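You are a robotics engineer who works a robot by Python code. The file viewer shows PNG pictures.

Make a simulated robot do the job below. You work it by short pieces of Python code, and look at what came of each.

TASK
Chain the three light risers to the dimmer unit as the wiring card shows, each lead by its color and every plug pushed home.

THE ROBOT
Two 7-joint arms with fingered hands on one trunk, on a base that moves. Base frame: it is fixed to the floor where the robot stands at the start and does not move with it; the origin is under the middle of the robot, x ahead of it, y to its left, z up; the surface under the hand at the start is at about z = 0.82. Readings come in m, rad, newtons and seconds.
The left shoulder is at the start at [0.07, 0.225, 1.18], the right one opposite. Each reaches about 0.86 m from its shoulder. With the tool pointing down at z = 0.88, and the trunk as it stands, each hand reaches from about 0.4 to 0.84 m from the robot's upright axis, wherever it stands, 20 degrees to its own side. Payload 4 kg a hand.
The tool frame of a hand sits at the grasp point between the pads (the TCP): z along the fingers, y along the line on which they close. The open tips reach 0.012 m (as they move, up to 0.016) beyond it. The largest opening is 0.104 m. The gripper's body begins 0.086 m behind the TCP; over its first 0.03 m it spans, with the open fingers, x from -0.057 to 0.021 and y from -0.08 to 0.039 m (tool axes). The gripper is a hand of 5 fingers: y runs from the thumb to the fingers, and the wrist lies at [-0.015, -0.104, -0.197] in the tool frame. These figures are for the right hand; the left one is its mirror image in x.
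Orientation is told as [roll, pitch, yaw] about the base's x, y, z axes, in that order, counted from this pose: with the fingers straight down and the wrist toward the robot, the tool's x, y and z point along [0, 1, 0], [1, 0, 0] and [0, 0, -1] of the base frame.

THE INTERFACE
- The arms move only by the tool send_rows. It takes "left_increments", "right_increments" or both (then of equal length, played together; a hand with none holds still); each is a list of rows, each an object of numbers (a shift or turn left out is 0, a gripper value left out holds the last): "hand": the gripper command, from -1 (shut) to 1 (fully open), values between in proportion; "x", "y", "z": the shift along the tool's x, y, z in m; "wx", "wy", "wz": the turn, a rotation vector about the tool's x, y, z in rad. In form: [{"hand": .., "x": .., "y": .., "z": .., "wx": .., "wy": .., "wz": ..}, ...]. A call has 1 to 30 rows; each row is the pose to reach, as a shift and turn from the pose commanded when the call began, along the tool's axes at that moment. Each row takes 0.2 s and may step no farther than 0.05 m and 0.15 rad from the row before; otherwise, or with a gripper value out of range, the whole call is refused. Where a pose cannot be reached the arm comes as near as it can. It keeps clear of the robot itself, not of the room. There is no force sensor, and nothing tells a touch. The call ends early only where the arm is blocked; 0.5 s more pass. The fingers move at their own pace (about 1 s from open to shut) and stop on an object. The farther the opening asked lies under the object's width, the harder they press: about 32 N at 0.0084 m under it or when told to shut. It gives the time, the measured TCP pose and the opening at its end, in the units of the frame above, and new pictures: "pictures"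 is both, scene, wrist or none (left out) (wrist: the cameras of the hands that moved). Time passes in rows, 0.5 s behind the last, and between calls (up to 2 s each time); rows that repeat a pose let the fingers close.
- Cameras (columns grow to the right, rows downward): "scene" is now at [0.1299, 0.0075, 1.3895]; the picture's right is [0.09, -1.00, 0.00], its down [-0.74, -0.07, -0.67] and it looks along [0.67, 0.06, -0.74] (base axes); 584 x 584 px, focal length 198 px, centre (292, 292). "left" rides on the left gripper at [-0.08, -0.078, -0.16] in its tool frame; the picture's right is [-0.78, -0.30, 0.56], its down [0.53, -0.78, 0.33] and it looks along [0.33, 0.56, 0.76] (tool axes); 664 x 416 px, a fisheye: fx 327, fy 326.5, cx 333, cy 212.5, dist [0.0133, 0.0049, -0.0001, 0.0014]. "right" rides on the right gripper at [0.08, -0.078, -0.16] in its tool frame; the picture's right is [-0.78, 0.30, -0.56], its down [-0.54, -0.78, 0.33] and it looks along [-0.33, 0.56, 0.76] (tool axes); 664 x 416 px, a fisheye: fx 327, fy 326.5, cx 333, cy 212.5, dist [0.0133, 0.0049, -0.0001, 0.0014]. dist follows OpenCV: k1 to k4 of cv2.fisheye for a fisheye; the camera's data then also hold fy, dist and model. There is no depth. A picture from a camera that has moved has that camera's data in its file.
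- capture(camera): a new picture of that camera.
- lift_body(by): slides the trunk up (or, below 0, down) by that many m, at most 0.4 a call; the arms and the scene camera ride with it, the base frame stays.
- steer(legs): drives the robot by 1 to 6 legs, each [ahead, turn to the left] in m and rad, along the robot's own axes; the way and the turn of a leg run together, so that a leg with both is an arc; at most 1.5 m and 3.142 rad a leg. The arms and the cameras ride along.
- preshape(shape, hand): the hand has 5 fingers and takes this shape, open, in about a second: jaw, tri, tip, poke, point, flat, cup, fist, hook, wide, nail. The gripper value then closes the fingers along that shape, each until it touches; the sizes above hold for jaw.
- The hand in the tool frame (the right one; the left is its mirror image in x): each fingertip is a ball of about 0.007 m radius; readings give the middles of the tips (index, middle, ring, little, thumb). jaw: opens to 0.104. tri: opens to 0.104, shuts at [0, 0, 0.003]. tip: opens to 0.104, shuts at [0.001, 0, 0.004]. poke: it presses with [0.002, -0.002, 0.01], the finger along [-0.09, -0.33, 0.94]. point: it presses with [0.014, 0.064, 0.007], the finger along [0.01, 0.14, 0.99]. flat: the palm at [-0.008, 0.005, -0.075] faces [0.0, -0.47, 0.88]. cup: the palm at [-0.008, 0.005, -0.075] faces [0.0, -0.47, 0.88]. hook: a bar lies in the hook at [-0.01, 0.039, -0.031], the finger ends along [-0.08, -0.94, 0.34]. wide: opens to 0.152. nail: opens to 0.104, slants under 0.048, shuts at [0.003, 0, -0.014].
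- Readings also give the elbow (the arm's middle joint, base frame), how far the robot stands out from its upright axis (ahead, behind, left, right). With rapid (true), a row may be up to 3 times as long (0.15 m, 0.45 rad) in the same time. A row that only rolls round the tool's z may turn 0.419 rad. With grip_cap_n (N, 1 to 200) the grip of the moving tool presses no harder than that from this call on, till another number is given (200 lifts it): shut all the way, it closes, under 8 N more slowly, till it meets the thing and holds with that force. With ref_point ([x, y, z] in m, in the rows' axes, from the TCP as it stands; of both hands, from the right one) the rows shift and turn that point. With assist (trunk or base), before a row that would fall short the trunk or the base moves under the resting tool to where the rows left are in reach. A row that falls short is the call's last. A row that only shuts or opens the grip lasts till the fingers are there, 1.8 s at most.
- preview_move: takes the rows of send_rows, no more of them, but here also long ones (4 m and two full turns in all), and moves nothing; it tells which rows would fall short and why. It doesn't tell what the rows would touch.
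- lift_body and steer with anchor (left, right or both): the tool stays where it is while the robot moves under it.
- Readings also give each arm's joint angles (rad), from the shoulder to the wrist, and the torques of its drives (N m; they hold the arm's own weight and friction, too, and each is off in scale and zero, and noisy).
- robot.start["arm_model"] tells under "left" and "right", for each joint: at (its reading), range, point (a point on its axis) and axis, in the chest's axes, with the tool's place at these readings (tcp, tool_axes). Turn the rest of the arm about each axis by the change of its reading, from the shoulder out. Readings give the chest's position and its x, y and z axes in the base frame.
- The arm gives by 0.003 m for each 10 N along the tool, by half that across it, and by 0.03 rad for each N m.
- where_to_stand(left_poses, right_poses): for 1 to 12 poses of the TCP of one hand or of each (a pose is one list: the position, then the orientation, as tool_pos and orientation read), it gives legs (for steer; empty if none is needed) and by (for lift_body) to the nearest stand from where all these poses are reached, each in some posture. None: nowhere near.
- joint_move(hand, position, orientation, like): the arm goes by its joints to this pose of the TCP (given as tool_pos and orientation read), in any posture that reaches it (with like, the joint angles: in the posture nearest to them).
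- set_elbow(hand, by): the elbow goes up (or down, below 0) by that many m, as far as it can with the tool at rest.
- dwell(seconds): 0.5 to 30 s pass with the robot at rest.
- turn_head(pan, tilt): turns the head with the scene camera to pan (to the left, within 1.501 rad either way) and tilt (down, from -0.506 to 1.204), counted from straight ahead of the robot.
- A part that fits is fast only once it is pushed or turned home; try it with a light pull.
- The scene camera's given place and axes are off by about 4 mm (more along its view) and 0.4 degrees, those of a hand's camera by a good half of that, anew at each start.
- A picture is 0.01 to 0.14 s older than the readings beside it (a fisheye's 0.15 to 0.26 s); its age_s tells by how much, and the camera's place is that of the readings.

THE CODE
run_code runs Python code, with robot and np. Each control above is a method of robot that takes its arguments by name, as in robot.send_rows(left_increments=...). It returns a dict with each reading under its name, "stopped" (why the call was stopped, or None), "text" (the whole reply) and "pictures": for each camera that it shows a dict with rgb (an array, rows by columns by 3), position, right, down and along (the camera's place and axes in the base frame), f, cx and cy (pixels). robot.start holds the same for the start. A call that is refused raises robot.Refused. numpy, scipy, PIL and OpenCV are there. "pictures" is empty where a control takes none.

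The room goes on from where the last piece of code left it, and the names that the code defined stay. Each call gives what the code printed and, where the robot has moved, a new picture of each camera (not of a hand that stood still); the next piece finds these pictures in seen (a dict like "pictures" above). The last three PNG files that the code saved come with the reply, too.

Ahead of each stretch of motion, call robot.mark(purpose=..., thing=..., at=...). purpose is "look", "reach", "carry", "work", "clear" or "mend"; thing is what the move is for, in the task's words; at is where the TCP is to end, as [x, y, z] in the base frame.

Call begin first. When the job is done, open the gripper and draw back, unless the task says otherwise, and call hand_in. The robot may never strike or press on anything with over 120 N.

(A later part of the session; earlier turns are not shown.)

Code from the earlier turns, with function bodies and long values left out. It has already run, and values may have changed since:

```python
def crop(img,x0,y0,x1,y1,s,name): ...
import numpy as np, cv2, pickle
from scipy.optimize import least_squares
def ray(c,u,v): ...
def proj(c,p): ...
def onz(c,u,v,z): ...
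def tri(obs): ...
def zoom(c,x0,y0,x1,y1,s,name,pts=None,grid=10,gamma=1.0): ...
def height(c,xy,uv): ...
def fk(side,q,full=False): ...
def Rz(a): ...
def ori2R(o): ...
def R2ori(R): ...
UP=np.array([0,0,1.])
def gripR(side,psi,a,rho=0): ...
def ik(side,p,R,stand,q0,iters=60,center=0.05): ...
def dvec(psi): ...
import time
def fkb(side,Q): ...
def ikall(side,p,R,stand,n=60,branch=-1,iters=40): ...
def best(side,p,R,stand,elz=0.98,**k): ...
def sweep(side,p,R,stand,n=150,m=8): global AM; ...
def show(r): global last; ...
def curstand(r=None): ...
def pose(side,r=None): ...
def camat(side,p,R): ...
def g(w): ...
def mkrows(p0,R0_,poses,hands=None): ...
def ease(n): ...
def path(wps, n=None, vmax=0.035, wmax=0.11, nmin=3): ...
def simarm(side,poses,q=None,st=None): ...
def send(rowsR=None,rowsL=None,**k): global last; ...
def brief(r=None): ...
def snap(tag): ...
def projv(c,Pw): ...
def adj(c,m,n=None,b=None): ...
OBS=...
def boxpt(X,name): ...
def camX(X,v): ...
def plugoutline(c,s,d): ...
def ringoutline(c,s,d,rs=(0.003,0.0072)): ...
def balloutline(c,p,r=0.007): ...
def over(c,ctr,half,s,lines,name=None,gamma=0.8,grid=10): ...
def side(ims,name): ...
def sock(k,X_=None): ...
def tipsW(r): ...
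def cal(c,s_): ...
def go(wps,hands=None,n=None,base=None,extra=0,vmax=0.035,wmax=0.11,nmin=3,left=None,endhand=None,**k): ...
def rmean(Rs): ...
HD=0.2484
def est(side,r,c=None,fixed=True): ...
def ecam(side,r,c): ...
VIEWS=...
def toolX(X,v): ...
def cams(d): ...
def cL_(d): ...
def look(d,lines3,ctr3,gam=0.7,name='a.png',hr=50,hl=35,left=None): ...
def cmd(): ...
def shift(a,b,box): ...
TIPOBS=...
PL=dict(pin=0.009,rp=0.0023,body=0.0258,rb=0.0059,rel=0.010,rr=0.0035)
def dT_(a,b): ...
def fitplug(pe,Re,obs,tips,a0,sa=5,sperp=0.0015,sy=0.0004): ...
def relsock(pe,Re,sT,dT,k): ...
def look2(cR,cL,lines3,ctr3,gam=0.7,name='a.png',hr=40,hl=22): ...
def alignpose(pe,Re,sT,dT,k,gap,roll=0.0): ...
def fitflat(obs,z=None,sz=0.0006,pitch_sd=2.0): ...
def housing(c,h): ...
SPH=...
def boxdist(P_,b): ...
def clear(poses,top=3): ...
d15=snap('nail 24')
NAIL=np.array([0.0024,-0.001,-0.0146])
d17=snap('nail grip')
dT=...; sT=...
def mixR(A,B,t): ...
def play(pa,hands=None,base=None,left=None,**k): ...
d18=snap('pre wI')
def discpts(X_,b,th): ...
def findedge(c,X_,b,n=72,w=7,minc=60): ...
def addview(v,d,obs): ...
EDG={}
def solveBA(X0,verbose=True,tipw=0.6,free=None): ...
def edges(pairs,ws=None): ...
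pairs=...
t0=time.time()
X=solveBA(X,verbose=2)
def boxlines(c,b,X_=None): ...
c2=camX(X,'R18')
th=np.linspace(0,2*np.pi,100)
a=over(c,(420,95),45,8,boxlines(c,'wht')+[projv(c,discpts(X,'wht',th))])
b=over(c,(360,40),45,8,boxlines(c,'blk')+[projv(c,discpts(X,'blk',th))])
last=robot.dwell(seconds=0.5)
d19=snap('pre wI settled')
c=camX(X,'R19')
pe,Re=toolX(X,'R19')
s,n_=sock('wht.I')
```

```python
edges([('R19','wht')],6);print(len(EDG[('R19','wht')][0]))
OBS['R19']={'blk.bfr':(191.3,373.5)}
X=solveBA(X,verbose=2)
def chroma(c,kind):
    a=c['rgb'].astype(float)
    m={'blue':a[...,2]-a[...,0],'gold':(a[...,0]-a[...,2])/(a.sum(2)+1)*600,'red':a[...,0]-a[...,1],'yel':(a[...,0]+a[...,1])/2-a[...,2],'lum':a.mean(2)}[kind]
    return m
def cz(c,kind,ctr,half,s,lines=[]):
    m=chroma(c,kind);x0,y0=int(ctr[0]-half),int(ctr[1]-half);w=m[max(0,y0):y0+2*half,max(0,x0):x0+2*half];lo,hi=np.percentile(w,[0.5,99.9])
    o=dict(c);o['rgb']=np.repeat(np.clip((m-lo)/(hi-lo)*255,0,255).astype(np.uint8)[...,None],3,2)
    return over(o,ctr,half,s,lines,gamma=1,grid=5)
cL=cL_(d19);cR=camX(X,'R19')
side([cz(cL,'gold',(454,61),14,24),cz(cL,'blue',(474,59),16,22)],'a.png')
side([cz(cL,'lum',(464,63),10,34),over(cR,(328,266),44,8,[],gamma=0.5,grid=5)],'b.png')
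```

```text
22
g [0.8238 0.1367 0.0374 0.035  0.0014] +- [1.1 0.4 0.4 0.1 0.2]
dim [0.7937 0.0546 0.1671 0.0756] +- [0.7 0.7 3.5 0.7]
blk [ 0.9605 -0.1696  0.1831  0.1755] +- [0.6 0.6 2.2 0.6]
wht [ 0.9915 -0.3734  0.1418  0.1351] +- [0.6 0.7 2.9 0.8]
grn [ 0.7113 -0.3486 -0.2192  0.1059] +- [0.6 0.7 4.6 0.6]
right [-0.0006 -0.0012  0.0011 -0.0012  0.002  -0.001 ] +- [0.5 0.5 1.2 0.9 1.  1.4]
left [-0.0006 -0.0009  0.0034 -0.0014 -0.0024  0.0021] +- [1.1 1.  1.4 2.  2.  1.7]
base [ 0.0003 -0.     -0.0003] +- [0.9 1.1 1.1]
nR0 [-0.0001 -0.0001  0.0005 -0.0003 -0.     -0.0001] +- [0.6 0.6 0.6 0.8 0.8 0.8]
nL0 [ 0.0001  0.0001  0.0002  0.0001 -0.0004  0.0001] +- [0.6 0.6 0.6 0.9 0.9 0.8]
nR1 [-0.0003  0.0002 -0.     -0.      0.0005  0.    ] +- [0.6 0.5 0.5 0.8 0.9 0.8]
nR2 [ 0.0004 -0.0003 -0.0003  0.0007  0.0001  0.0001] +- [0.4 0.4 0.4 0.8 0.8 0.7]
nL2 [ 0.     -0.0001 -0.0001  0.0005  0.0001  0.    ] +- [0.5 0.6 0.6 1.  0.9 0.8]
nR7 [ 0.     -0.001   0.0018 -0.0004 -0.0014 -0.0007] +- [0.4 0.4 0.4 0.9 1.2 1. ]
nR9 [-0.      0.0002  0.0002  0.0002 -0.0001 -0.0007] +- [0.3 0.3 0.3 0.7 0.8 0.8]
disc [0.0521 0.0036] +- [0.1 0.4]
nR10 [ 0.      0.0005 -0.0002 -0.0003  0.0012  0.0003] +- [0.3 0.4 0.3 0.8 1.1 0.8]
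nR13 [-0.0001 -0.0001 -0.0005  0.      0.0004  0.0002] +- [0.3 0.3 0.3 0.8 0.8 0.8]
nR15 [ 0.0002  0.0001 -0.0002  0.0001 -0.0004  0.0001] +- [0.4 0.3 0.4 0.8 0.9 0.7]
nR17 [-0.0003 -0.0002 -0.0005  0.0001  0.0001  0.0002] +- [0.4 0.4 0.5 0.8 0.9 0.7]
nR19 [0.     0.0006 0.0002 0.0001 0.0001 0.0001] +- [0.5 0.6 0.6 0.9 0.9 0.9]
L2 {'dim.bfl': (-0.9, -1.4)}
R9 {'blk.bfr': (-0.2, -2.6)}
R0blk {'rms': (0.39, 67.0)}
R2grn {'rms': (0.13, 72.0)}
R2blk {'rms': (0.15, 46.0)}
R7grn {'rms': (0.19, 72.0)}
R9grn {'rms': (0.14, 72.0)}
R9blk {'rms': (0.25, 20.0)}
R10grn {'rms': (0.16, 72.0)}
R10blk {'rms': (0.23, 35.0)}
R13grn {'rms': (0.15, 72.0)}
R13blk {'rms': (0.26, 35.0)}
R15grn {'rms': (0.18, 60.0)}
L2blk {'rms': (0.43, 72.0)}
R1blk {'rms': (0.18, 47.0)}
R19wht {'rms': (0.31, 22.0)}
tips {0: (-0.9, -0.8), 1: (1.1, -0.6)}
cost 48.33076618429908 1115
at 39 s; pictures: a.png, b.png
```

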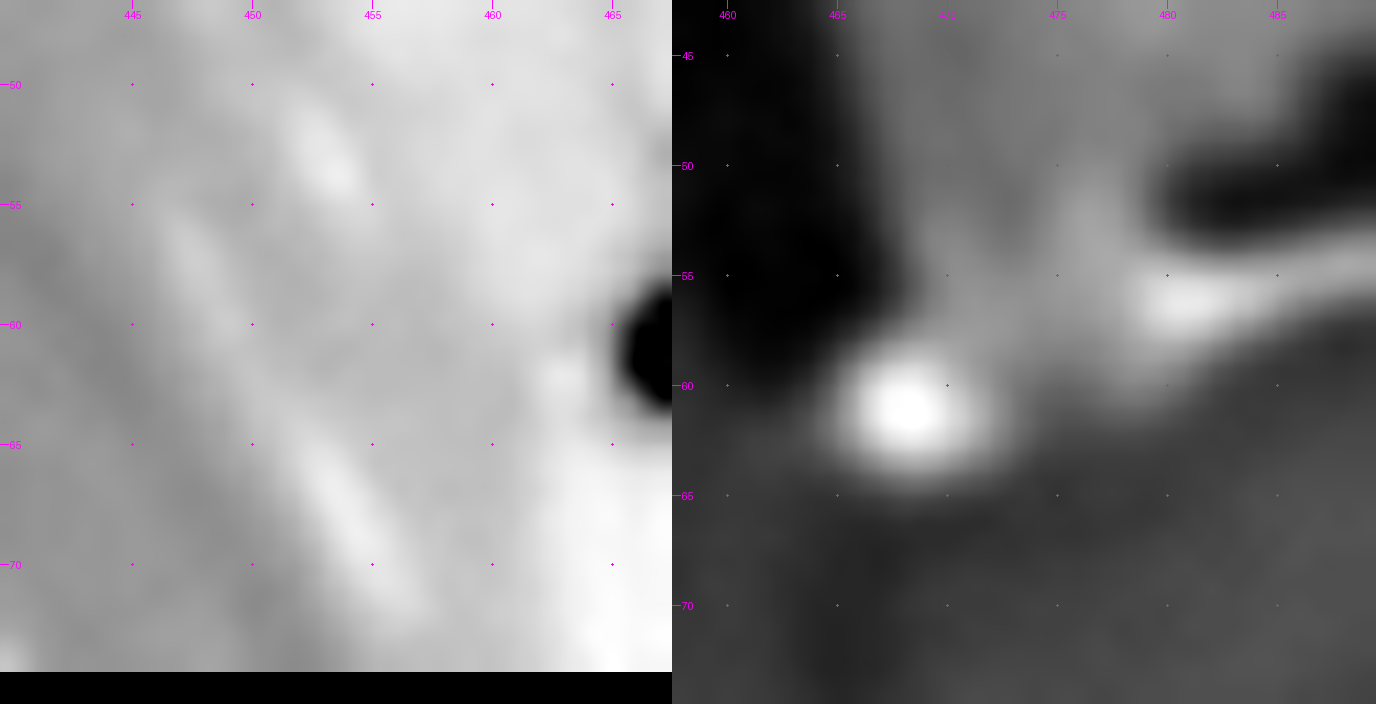

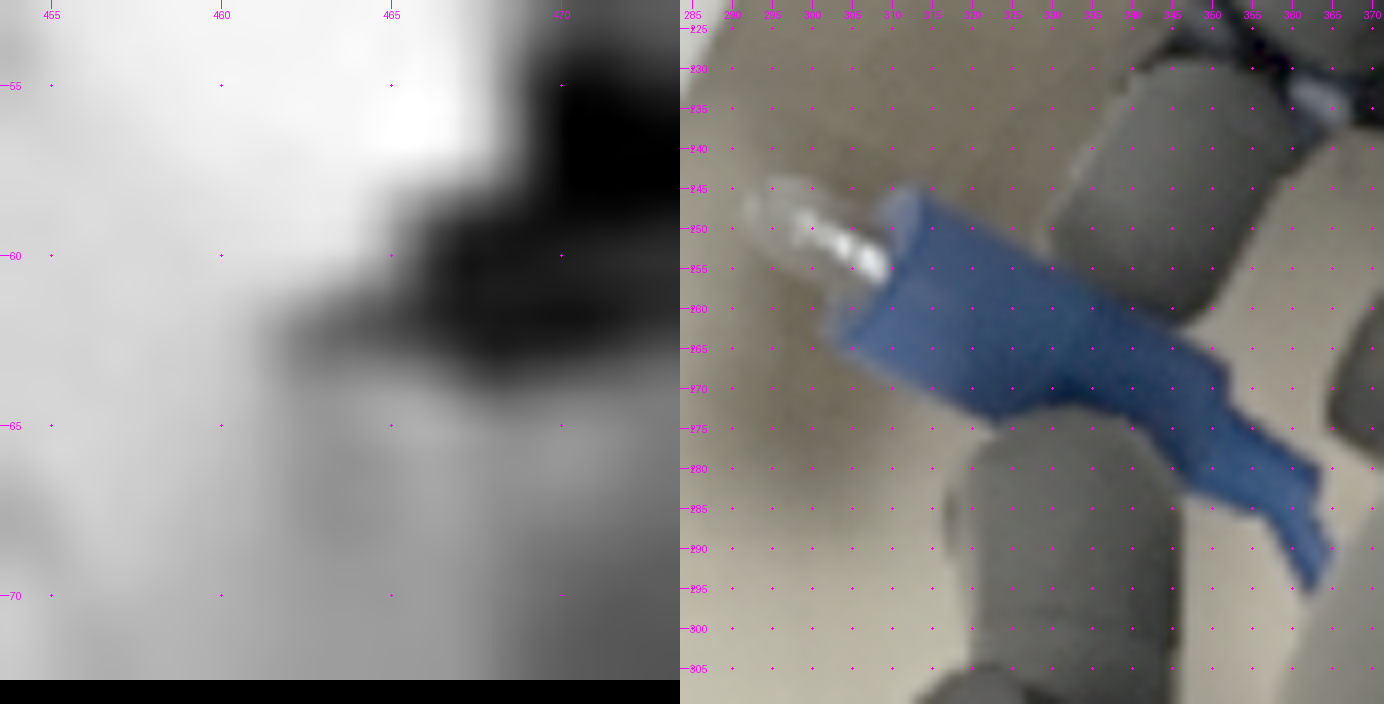

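```python
cLfix=camX(X,'L2');s,n_=sock('wht.I');pe,Re=toolX(X,'R19');cR=camX(X,'R19')
dl=projv(cLfix,s)[0]-np.array([454.0,67.5]);print(dl,projv(cLfix,sock('wht.O')[0])[0]-np.array([453.2,52.7]))
dl=dl*0.8
sT,dT=fitplug(pe,Re,[(cR,'tip',(291.5,247),0.6),(cR,'front',(307.7,255),0.5),(cR,'rear',(348.5,275.5),0.7),(cR,'tail',(361,283),2),(cLfix,'tip',dl+(461.2,62.7),0.4),(cLfix,'front',dl+(465.8,61.6),0.5),(cLfix,'rear',dl+(479.5,57.2),0.7),(cLfix,'tail',dl+(483.7,55.6),0.7)],last['right_fingertips'],8,sa=5,sy=0.0006)
relsock(pe,Re,sT,dT,'wht.I')
look2(cR,cL_(d19),lambda c:plugoutline(c,pe+Re@sT,Re@dT)+ringoutline(c,s,n_,(0.003,0.008)),s-0.028*n_,hr=60,hl=22,gam=0.6)
pa_,Ra_=alignpose(pe,Re,sT,dT,'wht.I',-0.009);print(clear([(pa_,Ra_)]))
```

```text
[-0.4087  0.4989] [-0.3159  0.7835]
shoulder [ 0.0216 -0.0028 -0.0129] pitch,yaw [ 5.6602 -1.9621] sd [0.22 0.28 0.43] [1.2 0.9] res [ 1.6  0.4 -1.  -0.4 -1.7 -0.9  0.4 -0.5  0.5  0.5  0.5 -0.7  0.  -1.1
  1.6 -1.4 -1.4 -0.2 -0.5] grip behind 0.018 off [ 0.     -0.0008 -0.0003]
tip rel socket: along -16.8 left 2.0 up 2.8 mm; yaw -0.6 pitch 4.9 deg
[('wht', (0.0047, 'mcp')), ('table', (0.0357, 'idx')), ('grn', (0.0521, 'palm'))]
at 39 s; pictures: a.png
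```

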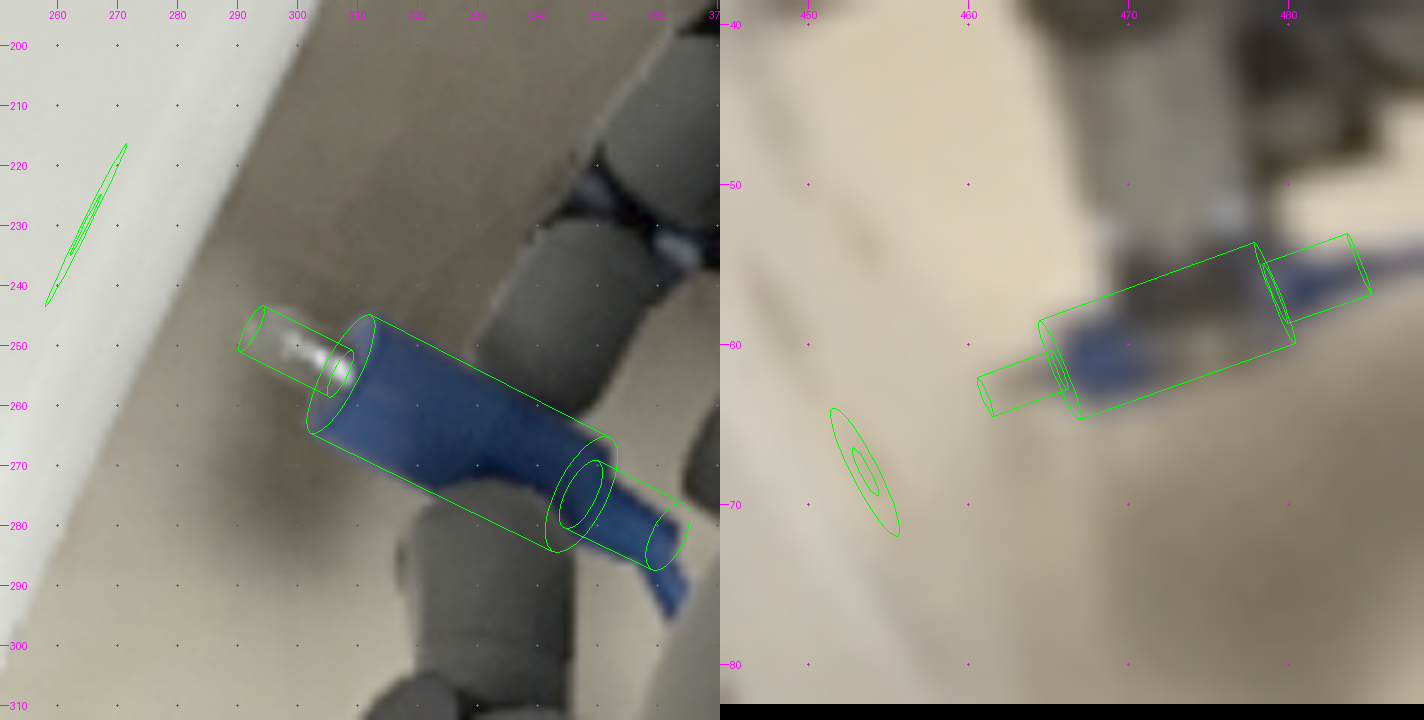

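```python
def settle(tag):
    global last
    last=robot.dwell(seconds=0.5);return snap(tag)
def alignpart(pe,Re,sT,dT,k,gap,f=1.0,roll=0):
    s,n=sock(k);_,Rn=alignpose(pe,Re,sT,dT,k,gap,roll);Rn=mixR(Re,Rn,f)
    return s-gap*n-Rn@(sT+PL['pin']*dT),Rn
pa_,Ra_=alignpart(pe,Re,sT,dT,'wht.I',0.002,0.75)
r=go([(pa_,Ra_)],base=(pe,Re),n=4)
d20=settle('mouth wI');brief()
def localize(v,d,obs={},pairs=[],w=6):
    global X
    addview(v,d,dict(obs));edges([(v,b) for b in pairs],w)
    X=solveBA(X,verbose=0,free=['n'+v]);edges([(v,b) for b in pairs],3.5);X=solveBA(X,verbose=2,free=['n'+v])
    return toolX(X,v)
pe,Re=localize('R20',d20,pairs=['wht'],w=8);cR=camX(X,'R20');cL=cL_(d20)
relsock(pe,Re,sT,dT,'wht.I')
look2(cR,cL,lambda c:plugoutline(c,pe+Re@sT,Re@dT)+ringoutline(c,s,n_,(0.003,0.008)),s-0.018*n_,hr=50,hl=18,gam=0.6)
side([cz(cL,'lum',(457,66),10,34),over(cR,(328,266),44,8,[],gamma=0.5,grid=5)],'b.png')
```

```text
rows 4 err mm [ 1.5 -1.7  1.6] mrad [-1.2 -2.  -1.3]
t 39.9 stop None p [0.9557, -0.3418, 0.8473] o [0.111, 0.344, -1.461] w 0.0074
  q [0.813, 0.798, -0.997, 0.796, 0.873, -1.161, 1.803] tau [14.71, 9.26, 3.47, 1.62, -0.26, -0.1, -0.03] el [0.6281, -0.3394, 1.1798] chest [0.2721, 0.0347, 1.3398]
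  tips [0.0041, 0.0101, -0.0136] [0.0032, -0.0127, -0.0152]
t 40.4 stop None p [0.9557, -0.3418, 0.8473] o [0.11, 0.345, -1.462] w 0.0074
  q [0.813, 0.798, -0.997, 0.798, 0.873, -1.161, 1.805] tau [14.12, 9.79, 3.71, 2.18, -0.34, -0.01, -0.01] el [0.6281, -0.3394, 1.1798] chest [0.2721, 0.0347, 1.3398]
  tips [0.0041, 0.0101, -0.0136] [0.0032, -0.0127, -0.0152]
nR20 [-0.0003  0.0011 -0.0002  0.0001  0.      0.    ] +- [0.2 0.1 0.3 0.9 0.9 0.9]
R20wht {'rms': (0.24, 33.0)}
cost 1.5426775187833774 39
tip rel socket: along -1.4 left 0.4 up 0.6 mm; yaw -0.3 pitch 1.3 deg
at 40 s; pictures: scene, right, a.png, b.png
```

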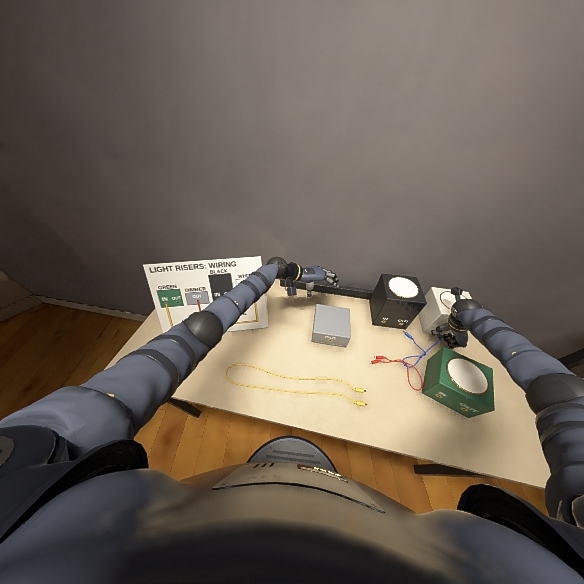

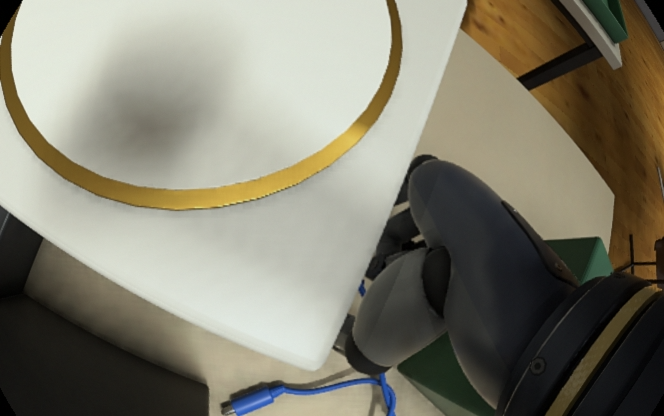

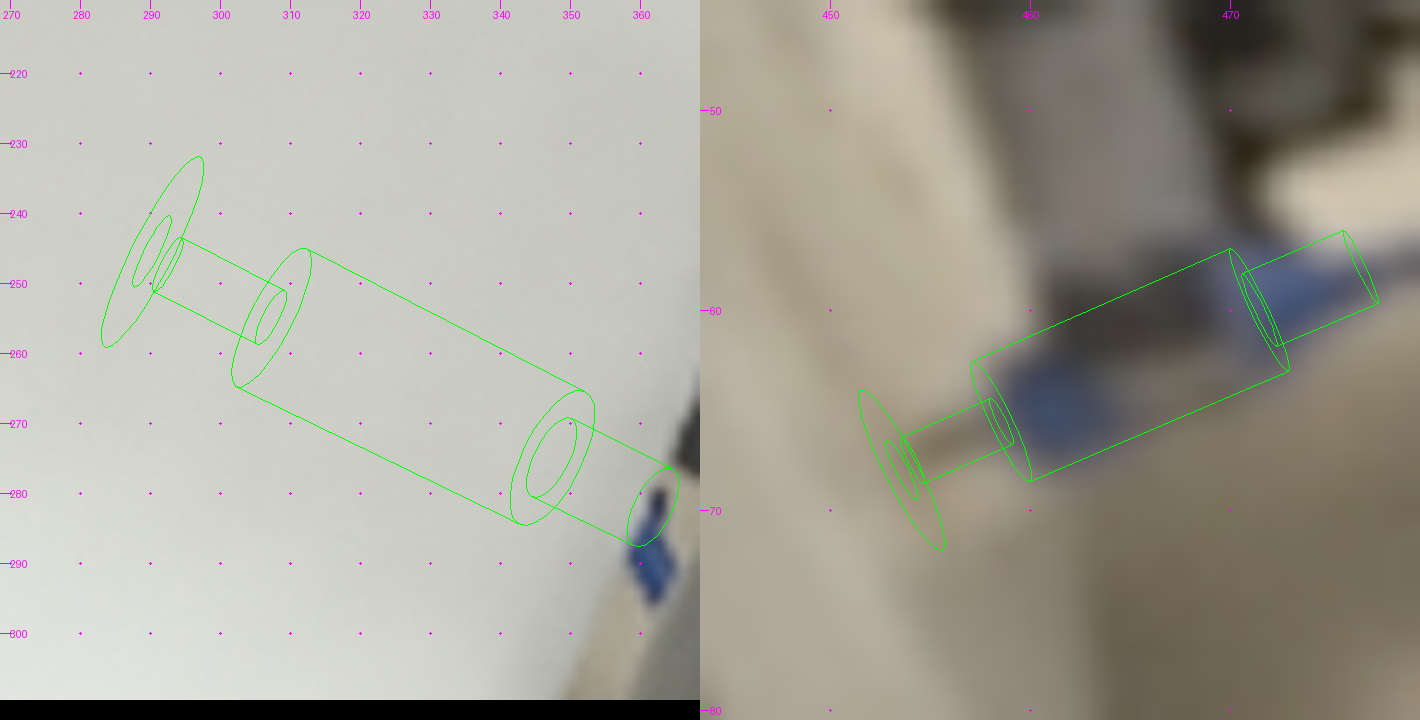

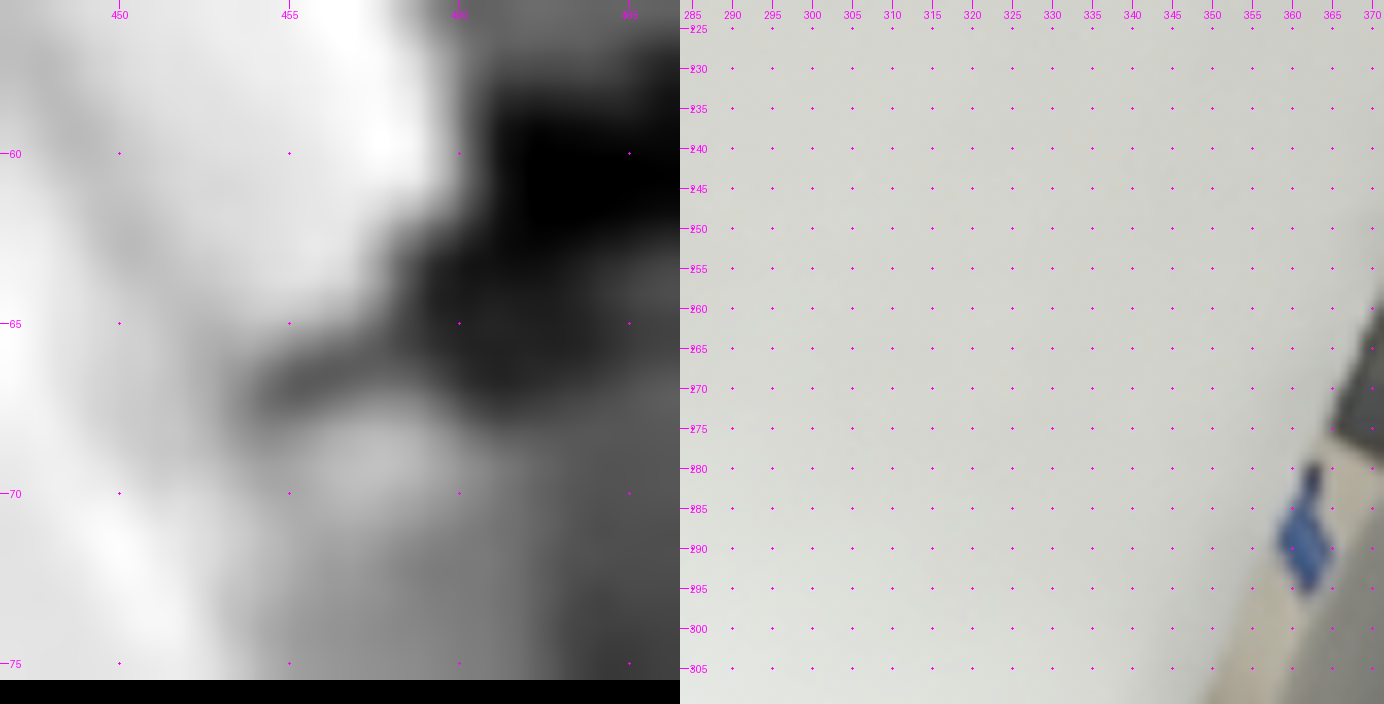

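```python
l_=np.cross(UP,n_)
p,R=cmd();pt=p+0.006*n_-0.0003*l_-0.0004*UP
robot.mark(purpose='work',thing='push blue plug home in white IN',at=[float(x) for x in pt+0.006*n_])
r=play([(p+(pt-p)*np.array(t),R) for t in (0.25,0.5,0.75,1.0)])
d21=settle('in wI 1');brief()
pe,Re=localize('R21',d21,pairs=['wht'],w=8);cR=camX(X,'R21');cL=cL_(d21)
relsock(pe,Re,sT,dT,'wht.I')
a=over(cL,(462,62),18,20,plugoutline(cL,pe+Re@sT,Re@dT)+ringoutline(cL,s,n_,(0.003,0.008)),gamma=0.6);b=over(cL,(462,62),18,20,[],gamma=0.6);side([a,b],'a.png')
```

```text
rows 4 err mm [-0.1 -1.3  0.6] mrad [-2.3 -1.2 -4. ]
t 41.4 stop None p [0.96, -0.3409, 0.8459] o [0.11, 0.343, -1.464] w 0.0074
  q [0.829, 0.775, -0.995, 0.75, 0.871, -1.152, 1.782] tau [16.69, 8.43, 4.07, 2.17, -0.47, 0.67, 0.03] el [0.6314, -0.3309, 1.1802] chest [0.2702, 0.0338, 1.3394]
  tips [0.0041, 0.0101, -0.0136] [0.0032, -0.0127, -0.0152]
t 41.9 stop None p [0.9602, -0.3407, 0.8459] o [0.113, 0.341, -1.462] w 0.0074
  q [0.829, 0.775, -0.995, 0.75, 0.871, -1.152, 1.782] tau [16.22, 8.85, 4.02, 2.56, -0.38, 0.64, 0.11] el [0.6314, -0.3309, 1.1802] chest [0.2701, 0.0338, 1.3393]
  tips [0.0041, 0.0101, -0.0136] [0.0019, -0.0134, -0.0152]
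nR21 [-0.001   0.0009 -0.0003  0.0001  0.0001 -0.    ] +- [0.2 0.1 0.3 0.9 0.9 0.9]
R21wht {'rms': (0.3, 35.0)}
cost 2.117355506621298 41
tip rel socket: along 2.9 left -0.7 up -0.4 mm; yaw -0.3 pitch 1.3 deg
at 42 s; pictures: scene, right, a.png
```

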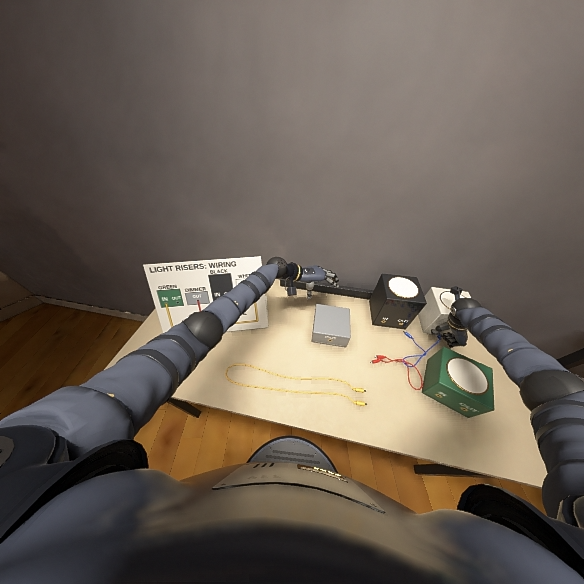

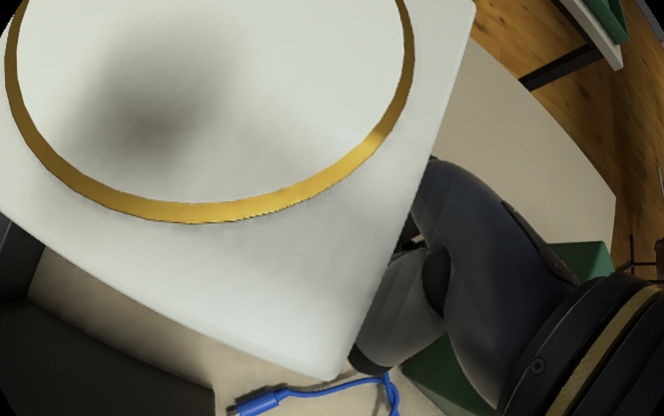

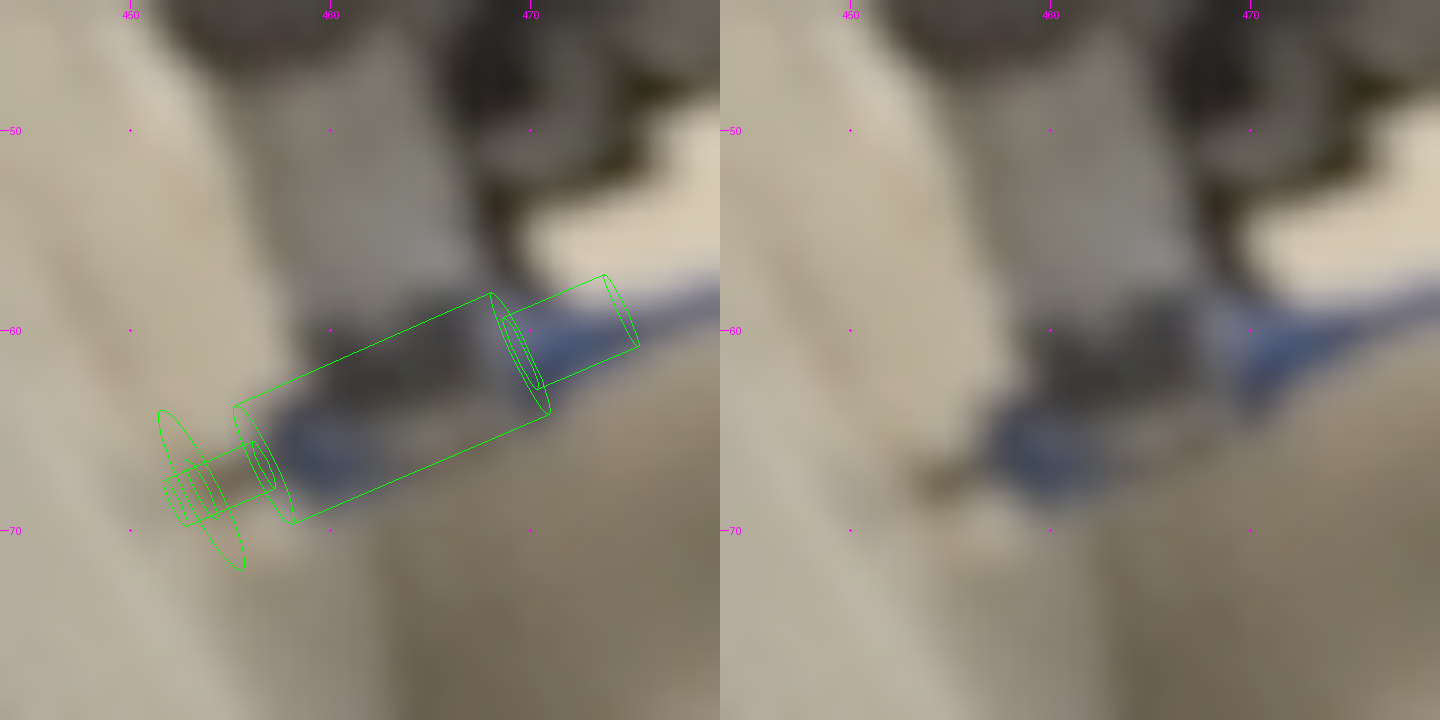

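```python
def force(r,r0):
    q=r['right_joint angles'];pos,Rt,pts,axs=fk('right',q,True)
    tip=pos+Rt@np.array([0.003,0,-0.014])
    J=np.cross(axs,tip-pts);dt=np.array(r['right_joint torques'])-np.array(r0['right_joint torques'])
    sg=np.array([0.7,0.7,0.45,0.4,0.1,0.1,0.06])
    F=np.linalg.lstsq(J/sg[:,None],dt/sg,rcond=None)[0];F=Rz(HD)@F
    return F,np.round((J@(Rz(-HD)@F)-dt)/sg,1)
def pf(r,r0,n):
    F,e=force(r,r0);l=np.cross(UP,n);print('hand pushes: along %.1f left %.1f up %.1f N'%(F@n,F@l,F[2]),e)
pf(d21['r'],d20['r'],n_)
side([cz(cL_(d20),'lum',(459,66),10,34),cz(cL_(d21),'lum',(459,66),10,34)],'a.png')
side([cz(cL_(d20),'blue',(465,63),14,24),cz(cL_(d21),'blue',(465,63),14,24)],'b.png')
```

```text
hand pushes: along 3.3 left 0.0 up 0.0 N [-0.8  0.6  0.6  0.4 -0.   0.2 -0.6]
at 42 s; pictures: a.png, b.png
```

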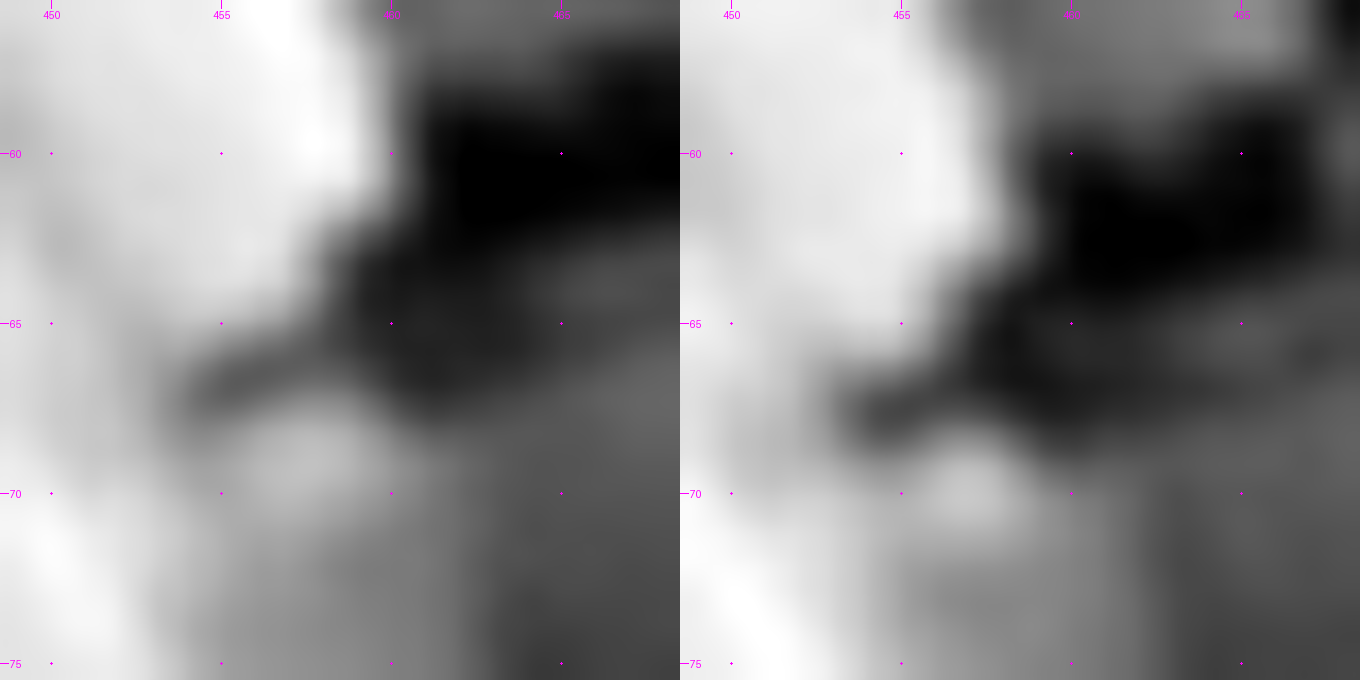

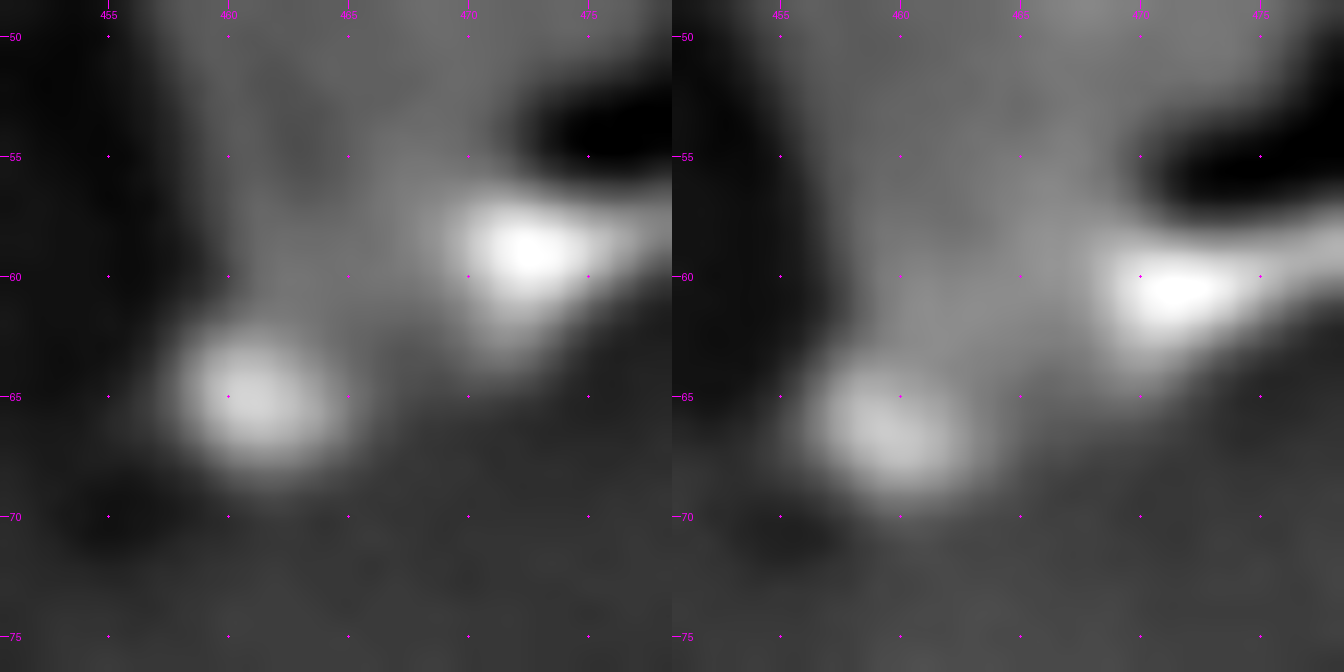

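```python
p,R=cmd();pt=p+0.006*n_+0.0005*l_+0.0004*UP
r=play([(p+(pt-p)*t,R) for t in (0.33,0.66,1.0)])
d22=settle('in wI 2');brief();pf(d22['r'],d20['r'],n_)
pe,Re=localize('R22',d22,pairs=['wht'],w=8);cR=camX(X,'R22');cL=cL_(d22)
relsock(pe,Re,sT,dT,'wht.I')
a=over(cL,(462,62),18,20,plugoutline(cL,pe+Re@sT,Re@dT)+ringoutline(cL,s,n_,(0.003,0.008)),gamma=0.6);b=over(cL,(462,62),18,20,[],gamma=0.6);side([a,b],'a.png')
```

```text
rows 3 err mm [-0.3 -1.7  1.4] mrad [-4.  -4.2 -4. ]
t 43.0 stop None p [0.9657, -0.3399, 0.8471] o [0.113, 0.341, -1.463] w 0.0073
  q [0.848, 0.752, -0.995, 0.707, 0.867, -1.148, 1.761] tau [16.71, 8.31, 3.87, 2.41, -0.41, 0.6, 0.12] el [0.6389, -0.3238, 1.1774] chest [0.2703, 0.0338, 1.3394]
  tips [0.0041, 0.0101, -0.0136] [0.0019, -0.0134, -0.0152]
t 43.5 stop None p [0.9657, -0.34, 0.8471] o [0.113, 0.341, -1.463] w 0.0073
  q [0.85, 0.752, -0.995, 0.703, 0.867, -1.147, 1.761] tau [16.29, 8.61, 3.7, 2.34, -0.4, 0.61, 0.09] el [0.6392, -0.3252, 1.1781] chest [0.2701, 0.0338, 1.3394]
  tips [0.0041, 0.0101, -0.0136] [0.0019, -0.0134, -0.0152]
hand pushes: along 3.2 left -0.2 up -0.4 N [-1.2  1.   1.1  0.7  0.1  0.2 -0.3]
nR22 [-0.0005  0.0012 -0.0005  0.0001  0.0001  0.    ] +- [0.2 0.1 0.3 0.9 0.9 0.9]
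R22wht {'rms': (0.27, 40.0)}
cost 2.132668680934845 46
tip rel socket: along 9.3 left -0.5 up 0.9 mm; yaw -0.3 pitch 1.4 deg
at 43 s; pictures: scene, right, a.png
```

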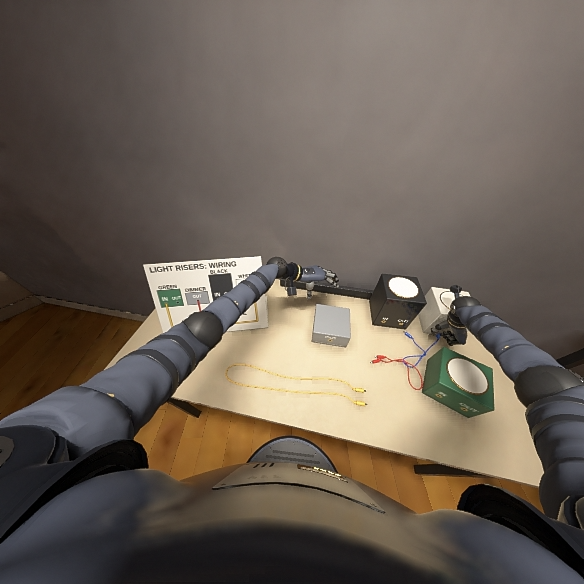

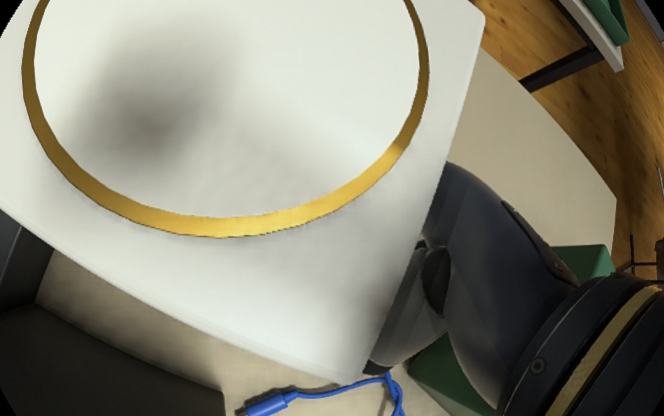

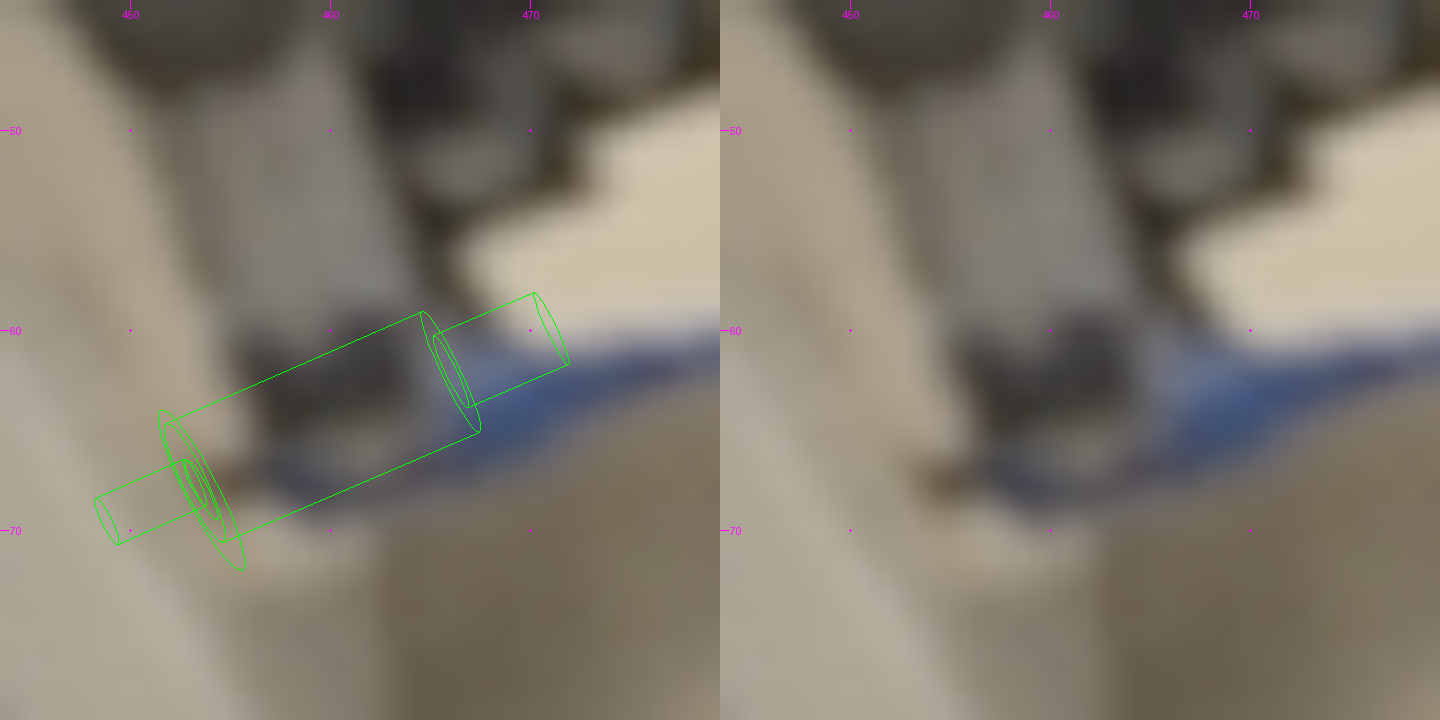

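```python
side([cz(cL_(d),'blue',(466,63),16,15) for d in (d20,d21,d22)],'a.png')
side([over(cL_(d),(464,60),20,12,[],gamma=0.5,grid=5) for d in (d20,d21,d22)],'b.png')
zoom(d22['left'],420,0,640,160,6,'c.png',gamma=0.7)
```

```text
at 43 s; pictures: a.png, b.png, c.png
```

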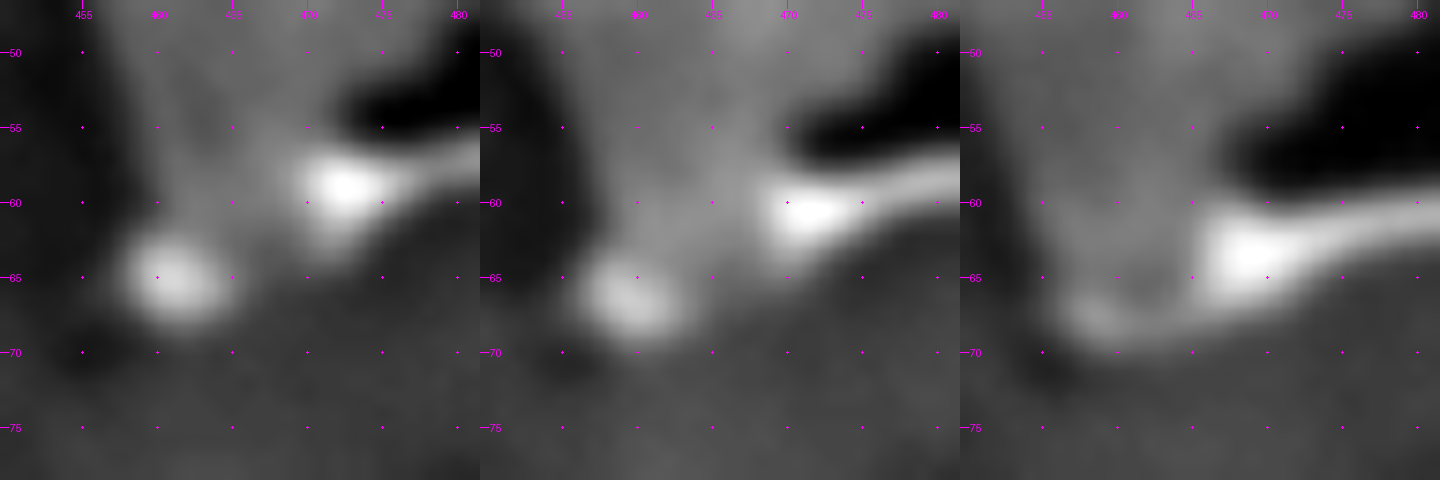

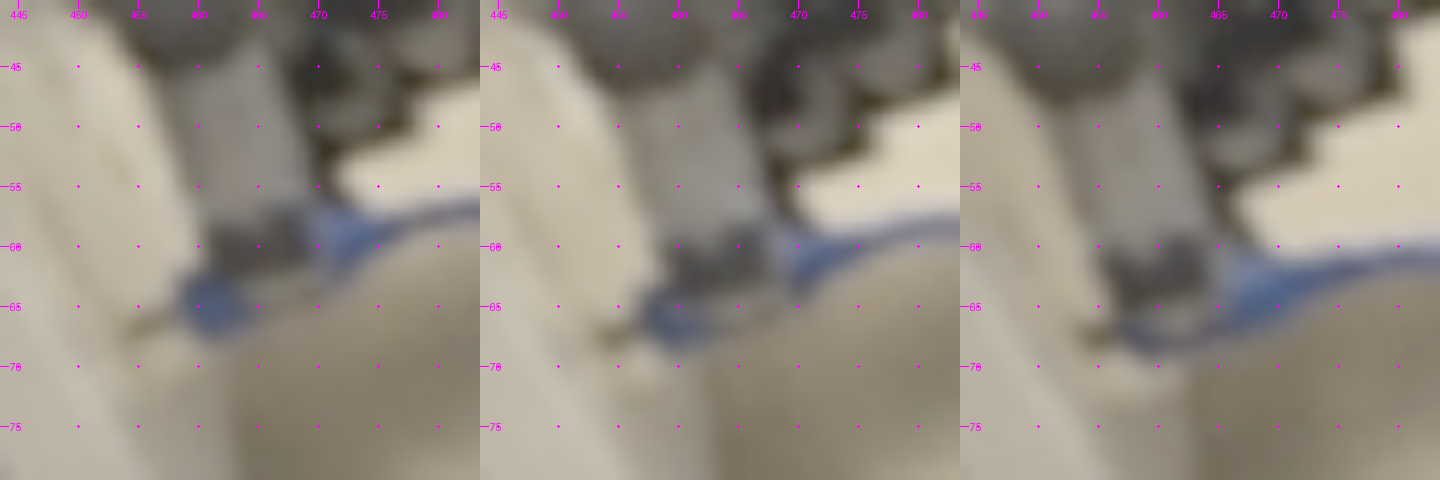

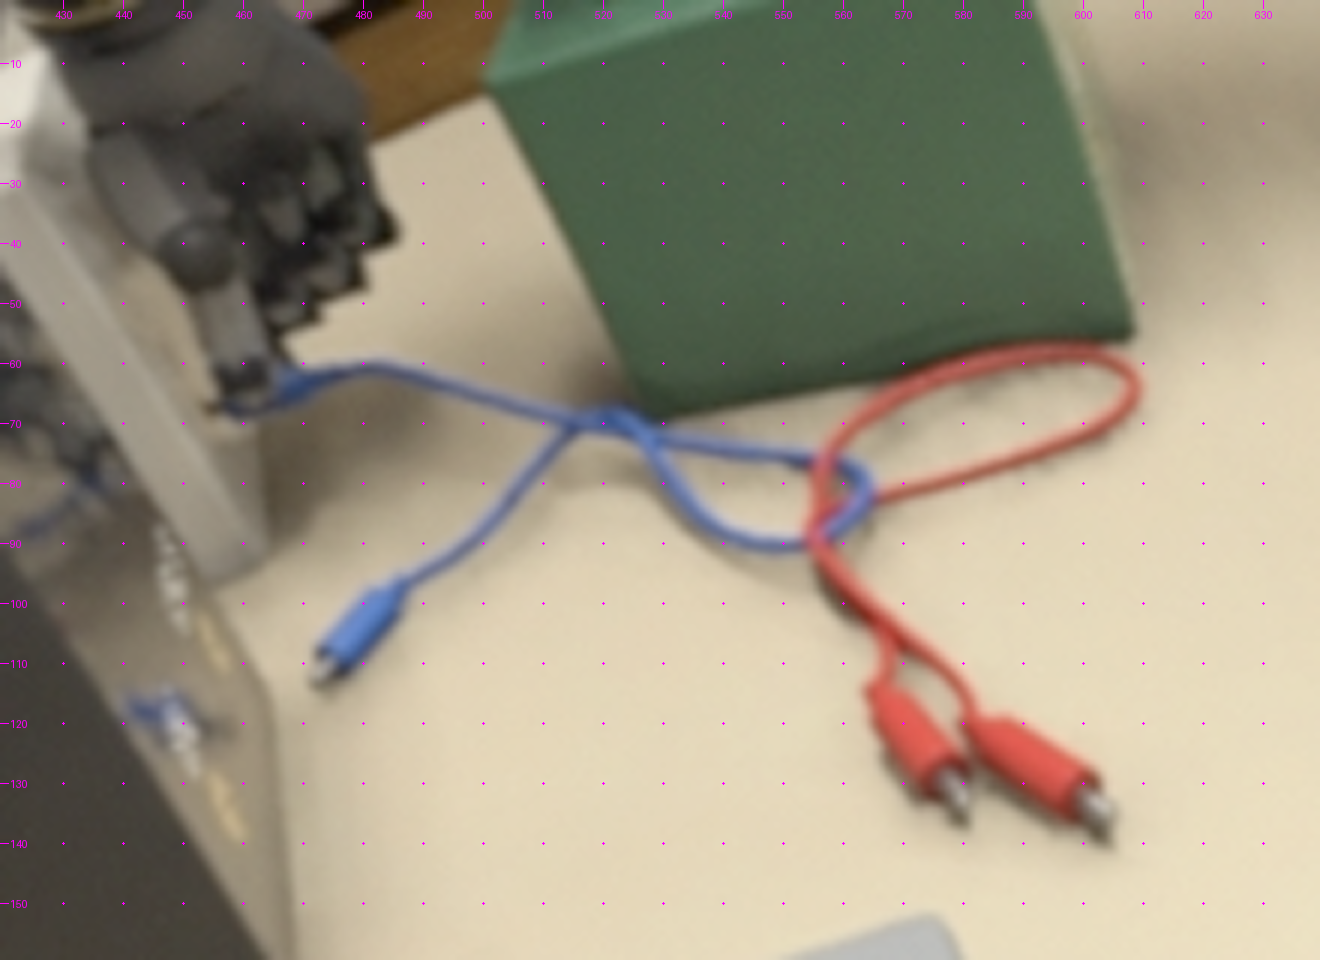

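```python
SPH=[s_ for s_ in SPH if s_[0] not in('mid','rng','lit')]+[('mid',np.array([-0.013,0.025,-0.036]),0.010),('rng',np.array([-0.027,0.024,-0.034]),0.010),('lit',np.array([-0.044,0.02,-0.036]),0.010)]
psiW=np.degrees(X['wht'][2])
Rg=gripR('right',psiW,2);pg=np.array([0.928,-0.358,0.8135])-(Rg@NAIL)*np.array([1,1,0])
p,R=cmd()
back=[(p-n_*t,R) for t in (0.004,0.010,0.017)]
pa=back+path([back[-1],(pg+UP*0.016,mixR(R,Rg,0.8)),(pg,Rg)],n=7)
print(clear(pa[2:]),clear(pa[-1:]))
```

```text
[('grn', (0.0028, 'palm')), ('blk', (0.0067, 'cam')), ('table', (0.0128, 'rng'))] [('grn', (0.0028, 'palm')), ('blk', (0.0067, 'cam')), ('table', (0.0128, 'rng'))]
at 43 s; pictures: none, as the robot has not moved
```

```python
out=[]
for x in np.arange(0.90,0.965,0.008):
  for y in np.arange(-0.43,-0.32,0.01):
    for ps in (-5,3,8,15):
      for a in (2,5):
        Rg=gripR('right',ps,a);pg=np.array([x,y,0.8125])-(Rg@NAIL)*np.array([1,1,0])
        c=[t for t in clear([(pg,Rg),(pg-0.011*dvec(ps),Rg)],5) if t[0]!='table'];out.append((c[0][1][0],round(x,3),round(y,3),ps,a,c[:3]))
out.sort(key=lambda t:-t[0])
for o in out[:10]: print(o)
```

```text
(0.0131, np.float64(0.956), np.float64(-0.37), 8, 5, [('wht', (0.0131, 'cam')), ('grn', (0.0157, 'ring')), ('blk', (0.0229, 'cam'))])
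(0.0131, np.float64(0.956), np.float64(-0.36), 8, 5, [('blk', (0.0131, 'cam')), ('grn', (0.014, 'palm')), ('wht', (0.016, 'mcp'))])
(0.0127, np.float64(0.956), np.float64(-0.36), 8, 2, [('blk', (0.0127, 'wrist')), ('wht', (0.013, 'mcp')), ('grn', (0.0196, 'palm'))])
(0.0122, np.float64(0.956), np.float64(-0.36), 3, 5, [('blk', (0.0122, 'wrist')), ('wht', (0.0155, 'cam')), ('grn', (0.0155, 'palm'))])
(0.0119, np.float64(0.948), np.float64(-0.36), 8, 2, [('grn', (0.0119, 'palm')), ('blk', (0.012, 'cam')), ('wht', (0.0185, 'cam'))])
(0.0119, np.float64(0.956), np.float64(-0.37), 15, 2, [('wht', (0.0119, 'mcp')), ('blk', (0.0146, 'cam')), ('grn', (0.0173, 'ring'))])
(0.0119, np.float64(0.956), np.float64(-0.37), 15, 5, [('grn', (0.0119, 'ring')), ('wht', (0.0149, 'mcp')), ('blk', (0.0153, 'cam'))])
(0.011, np.float64(0.956), np.float64(-0.38), 15, 5, [('wht', (0.011, 'cam')), ('grn', (0.014, 'ring')), ('blk', (0.0251, 'cam'))])
(0.0109, np.float64(0.948), np.float64(-0.37), 8, 2, [('wht', (0.0109, 'cam')), ('grn', (0.0137, 'ring')), ('blk', (0.0218, 'cam'))])
(0.0109, np.float64(0.948), np.float64(-0.36), 3, 2, [('blk', (0.0109, 'wrist')), ('wht', (0.0131, 'cam')), ('grn', (0.0135, 'palm'))])
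at 43 s; pictures: none, as the robot has not moved
```

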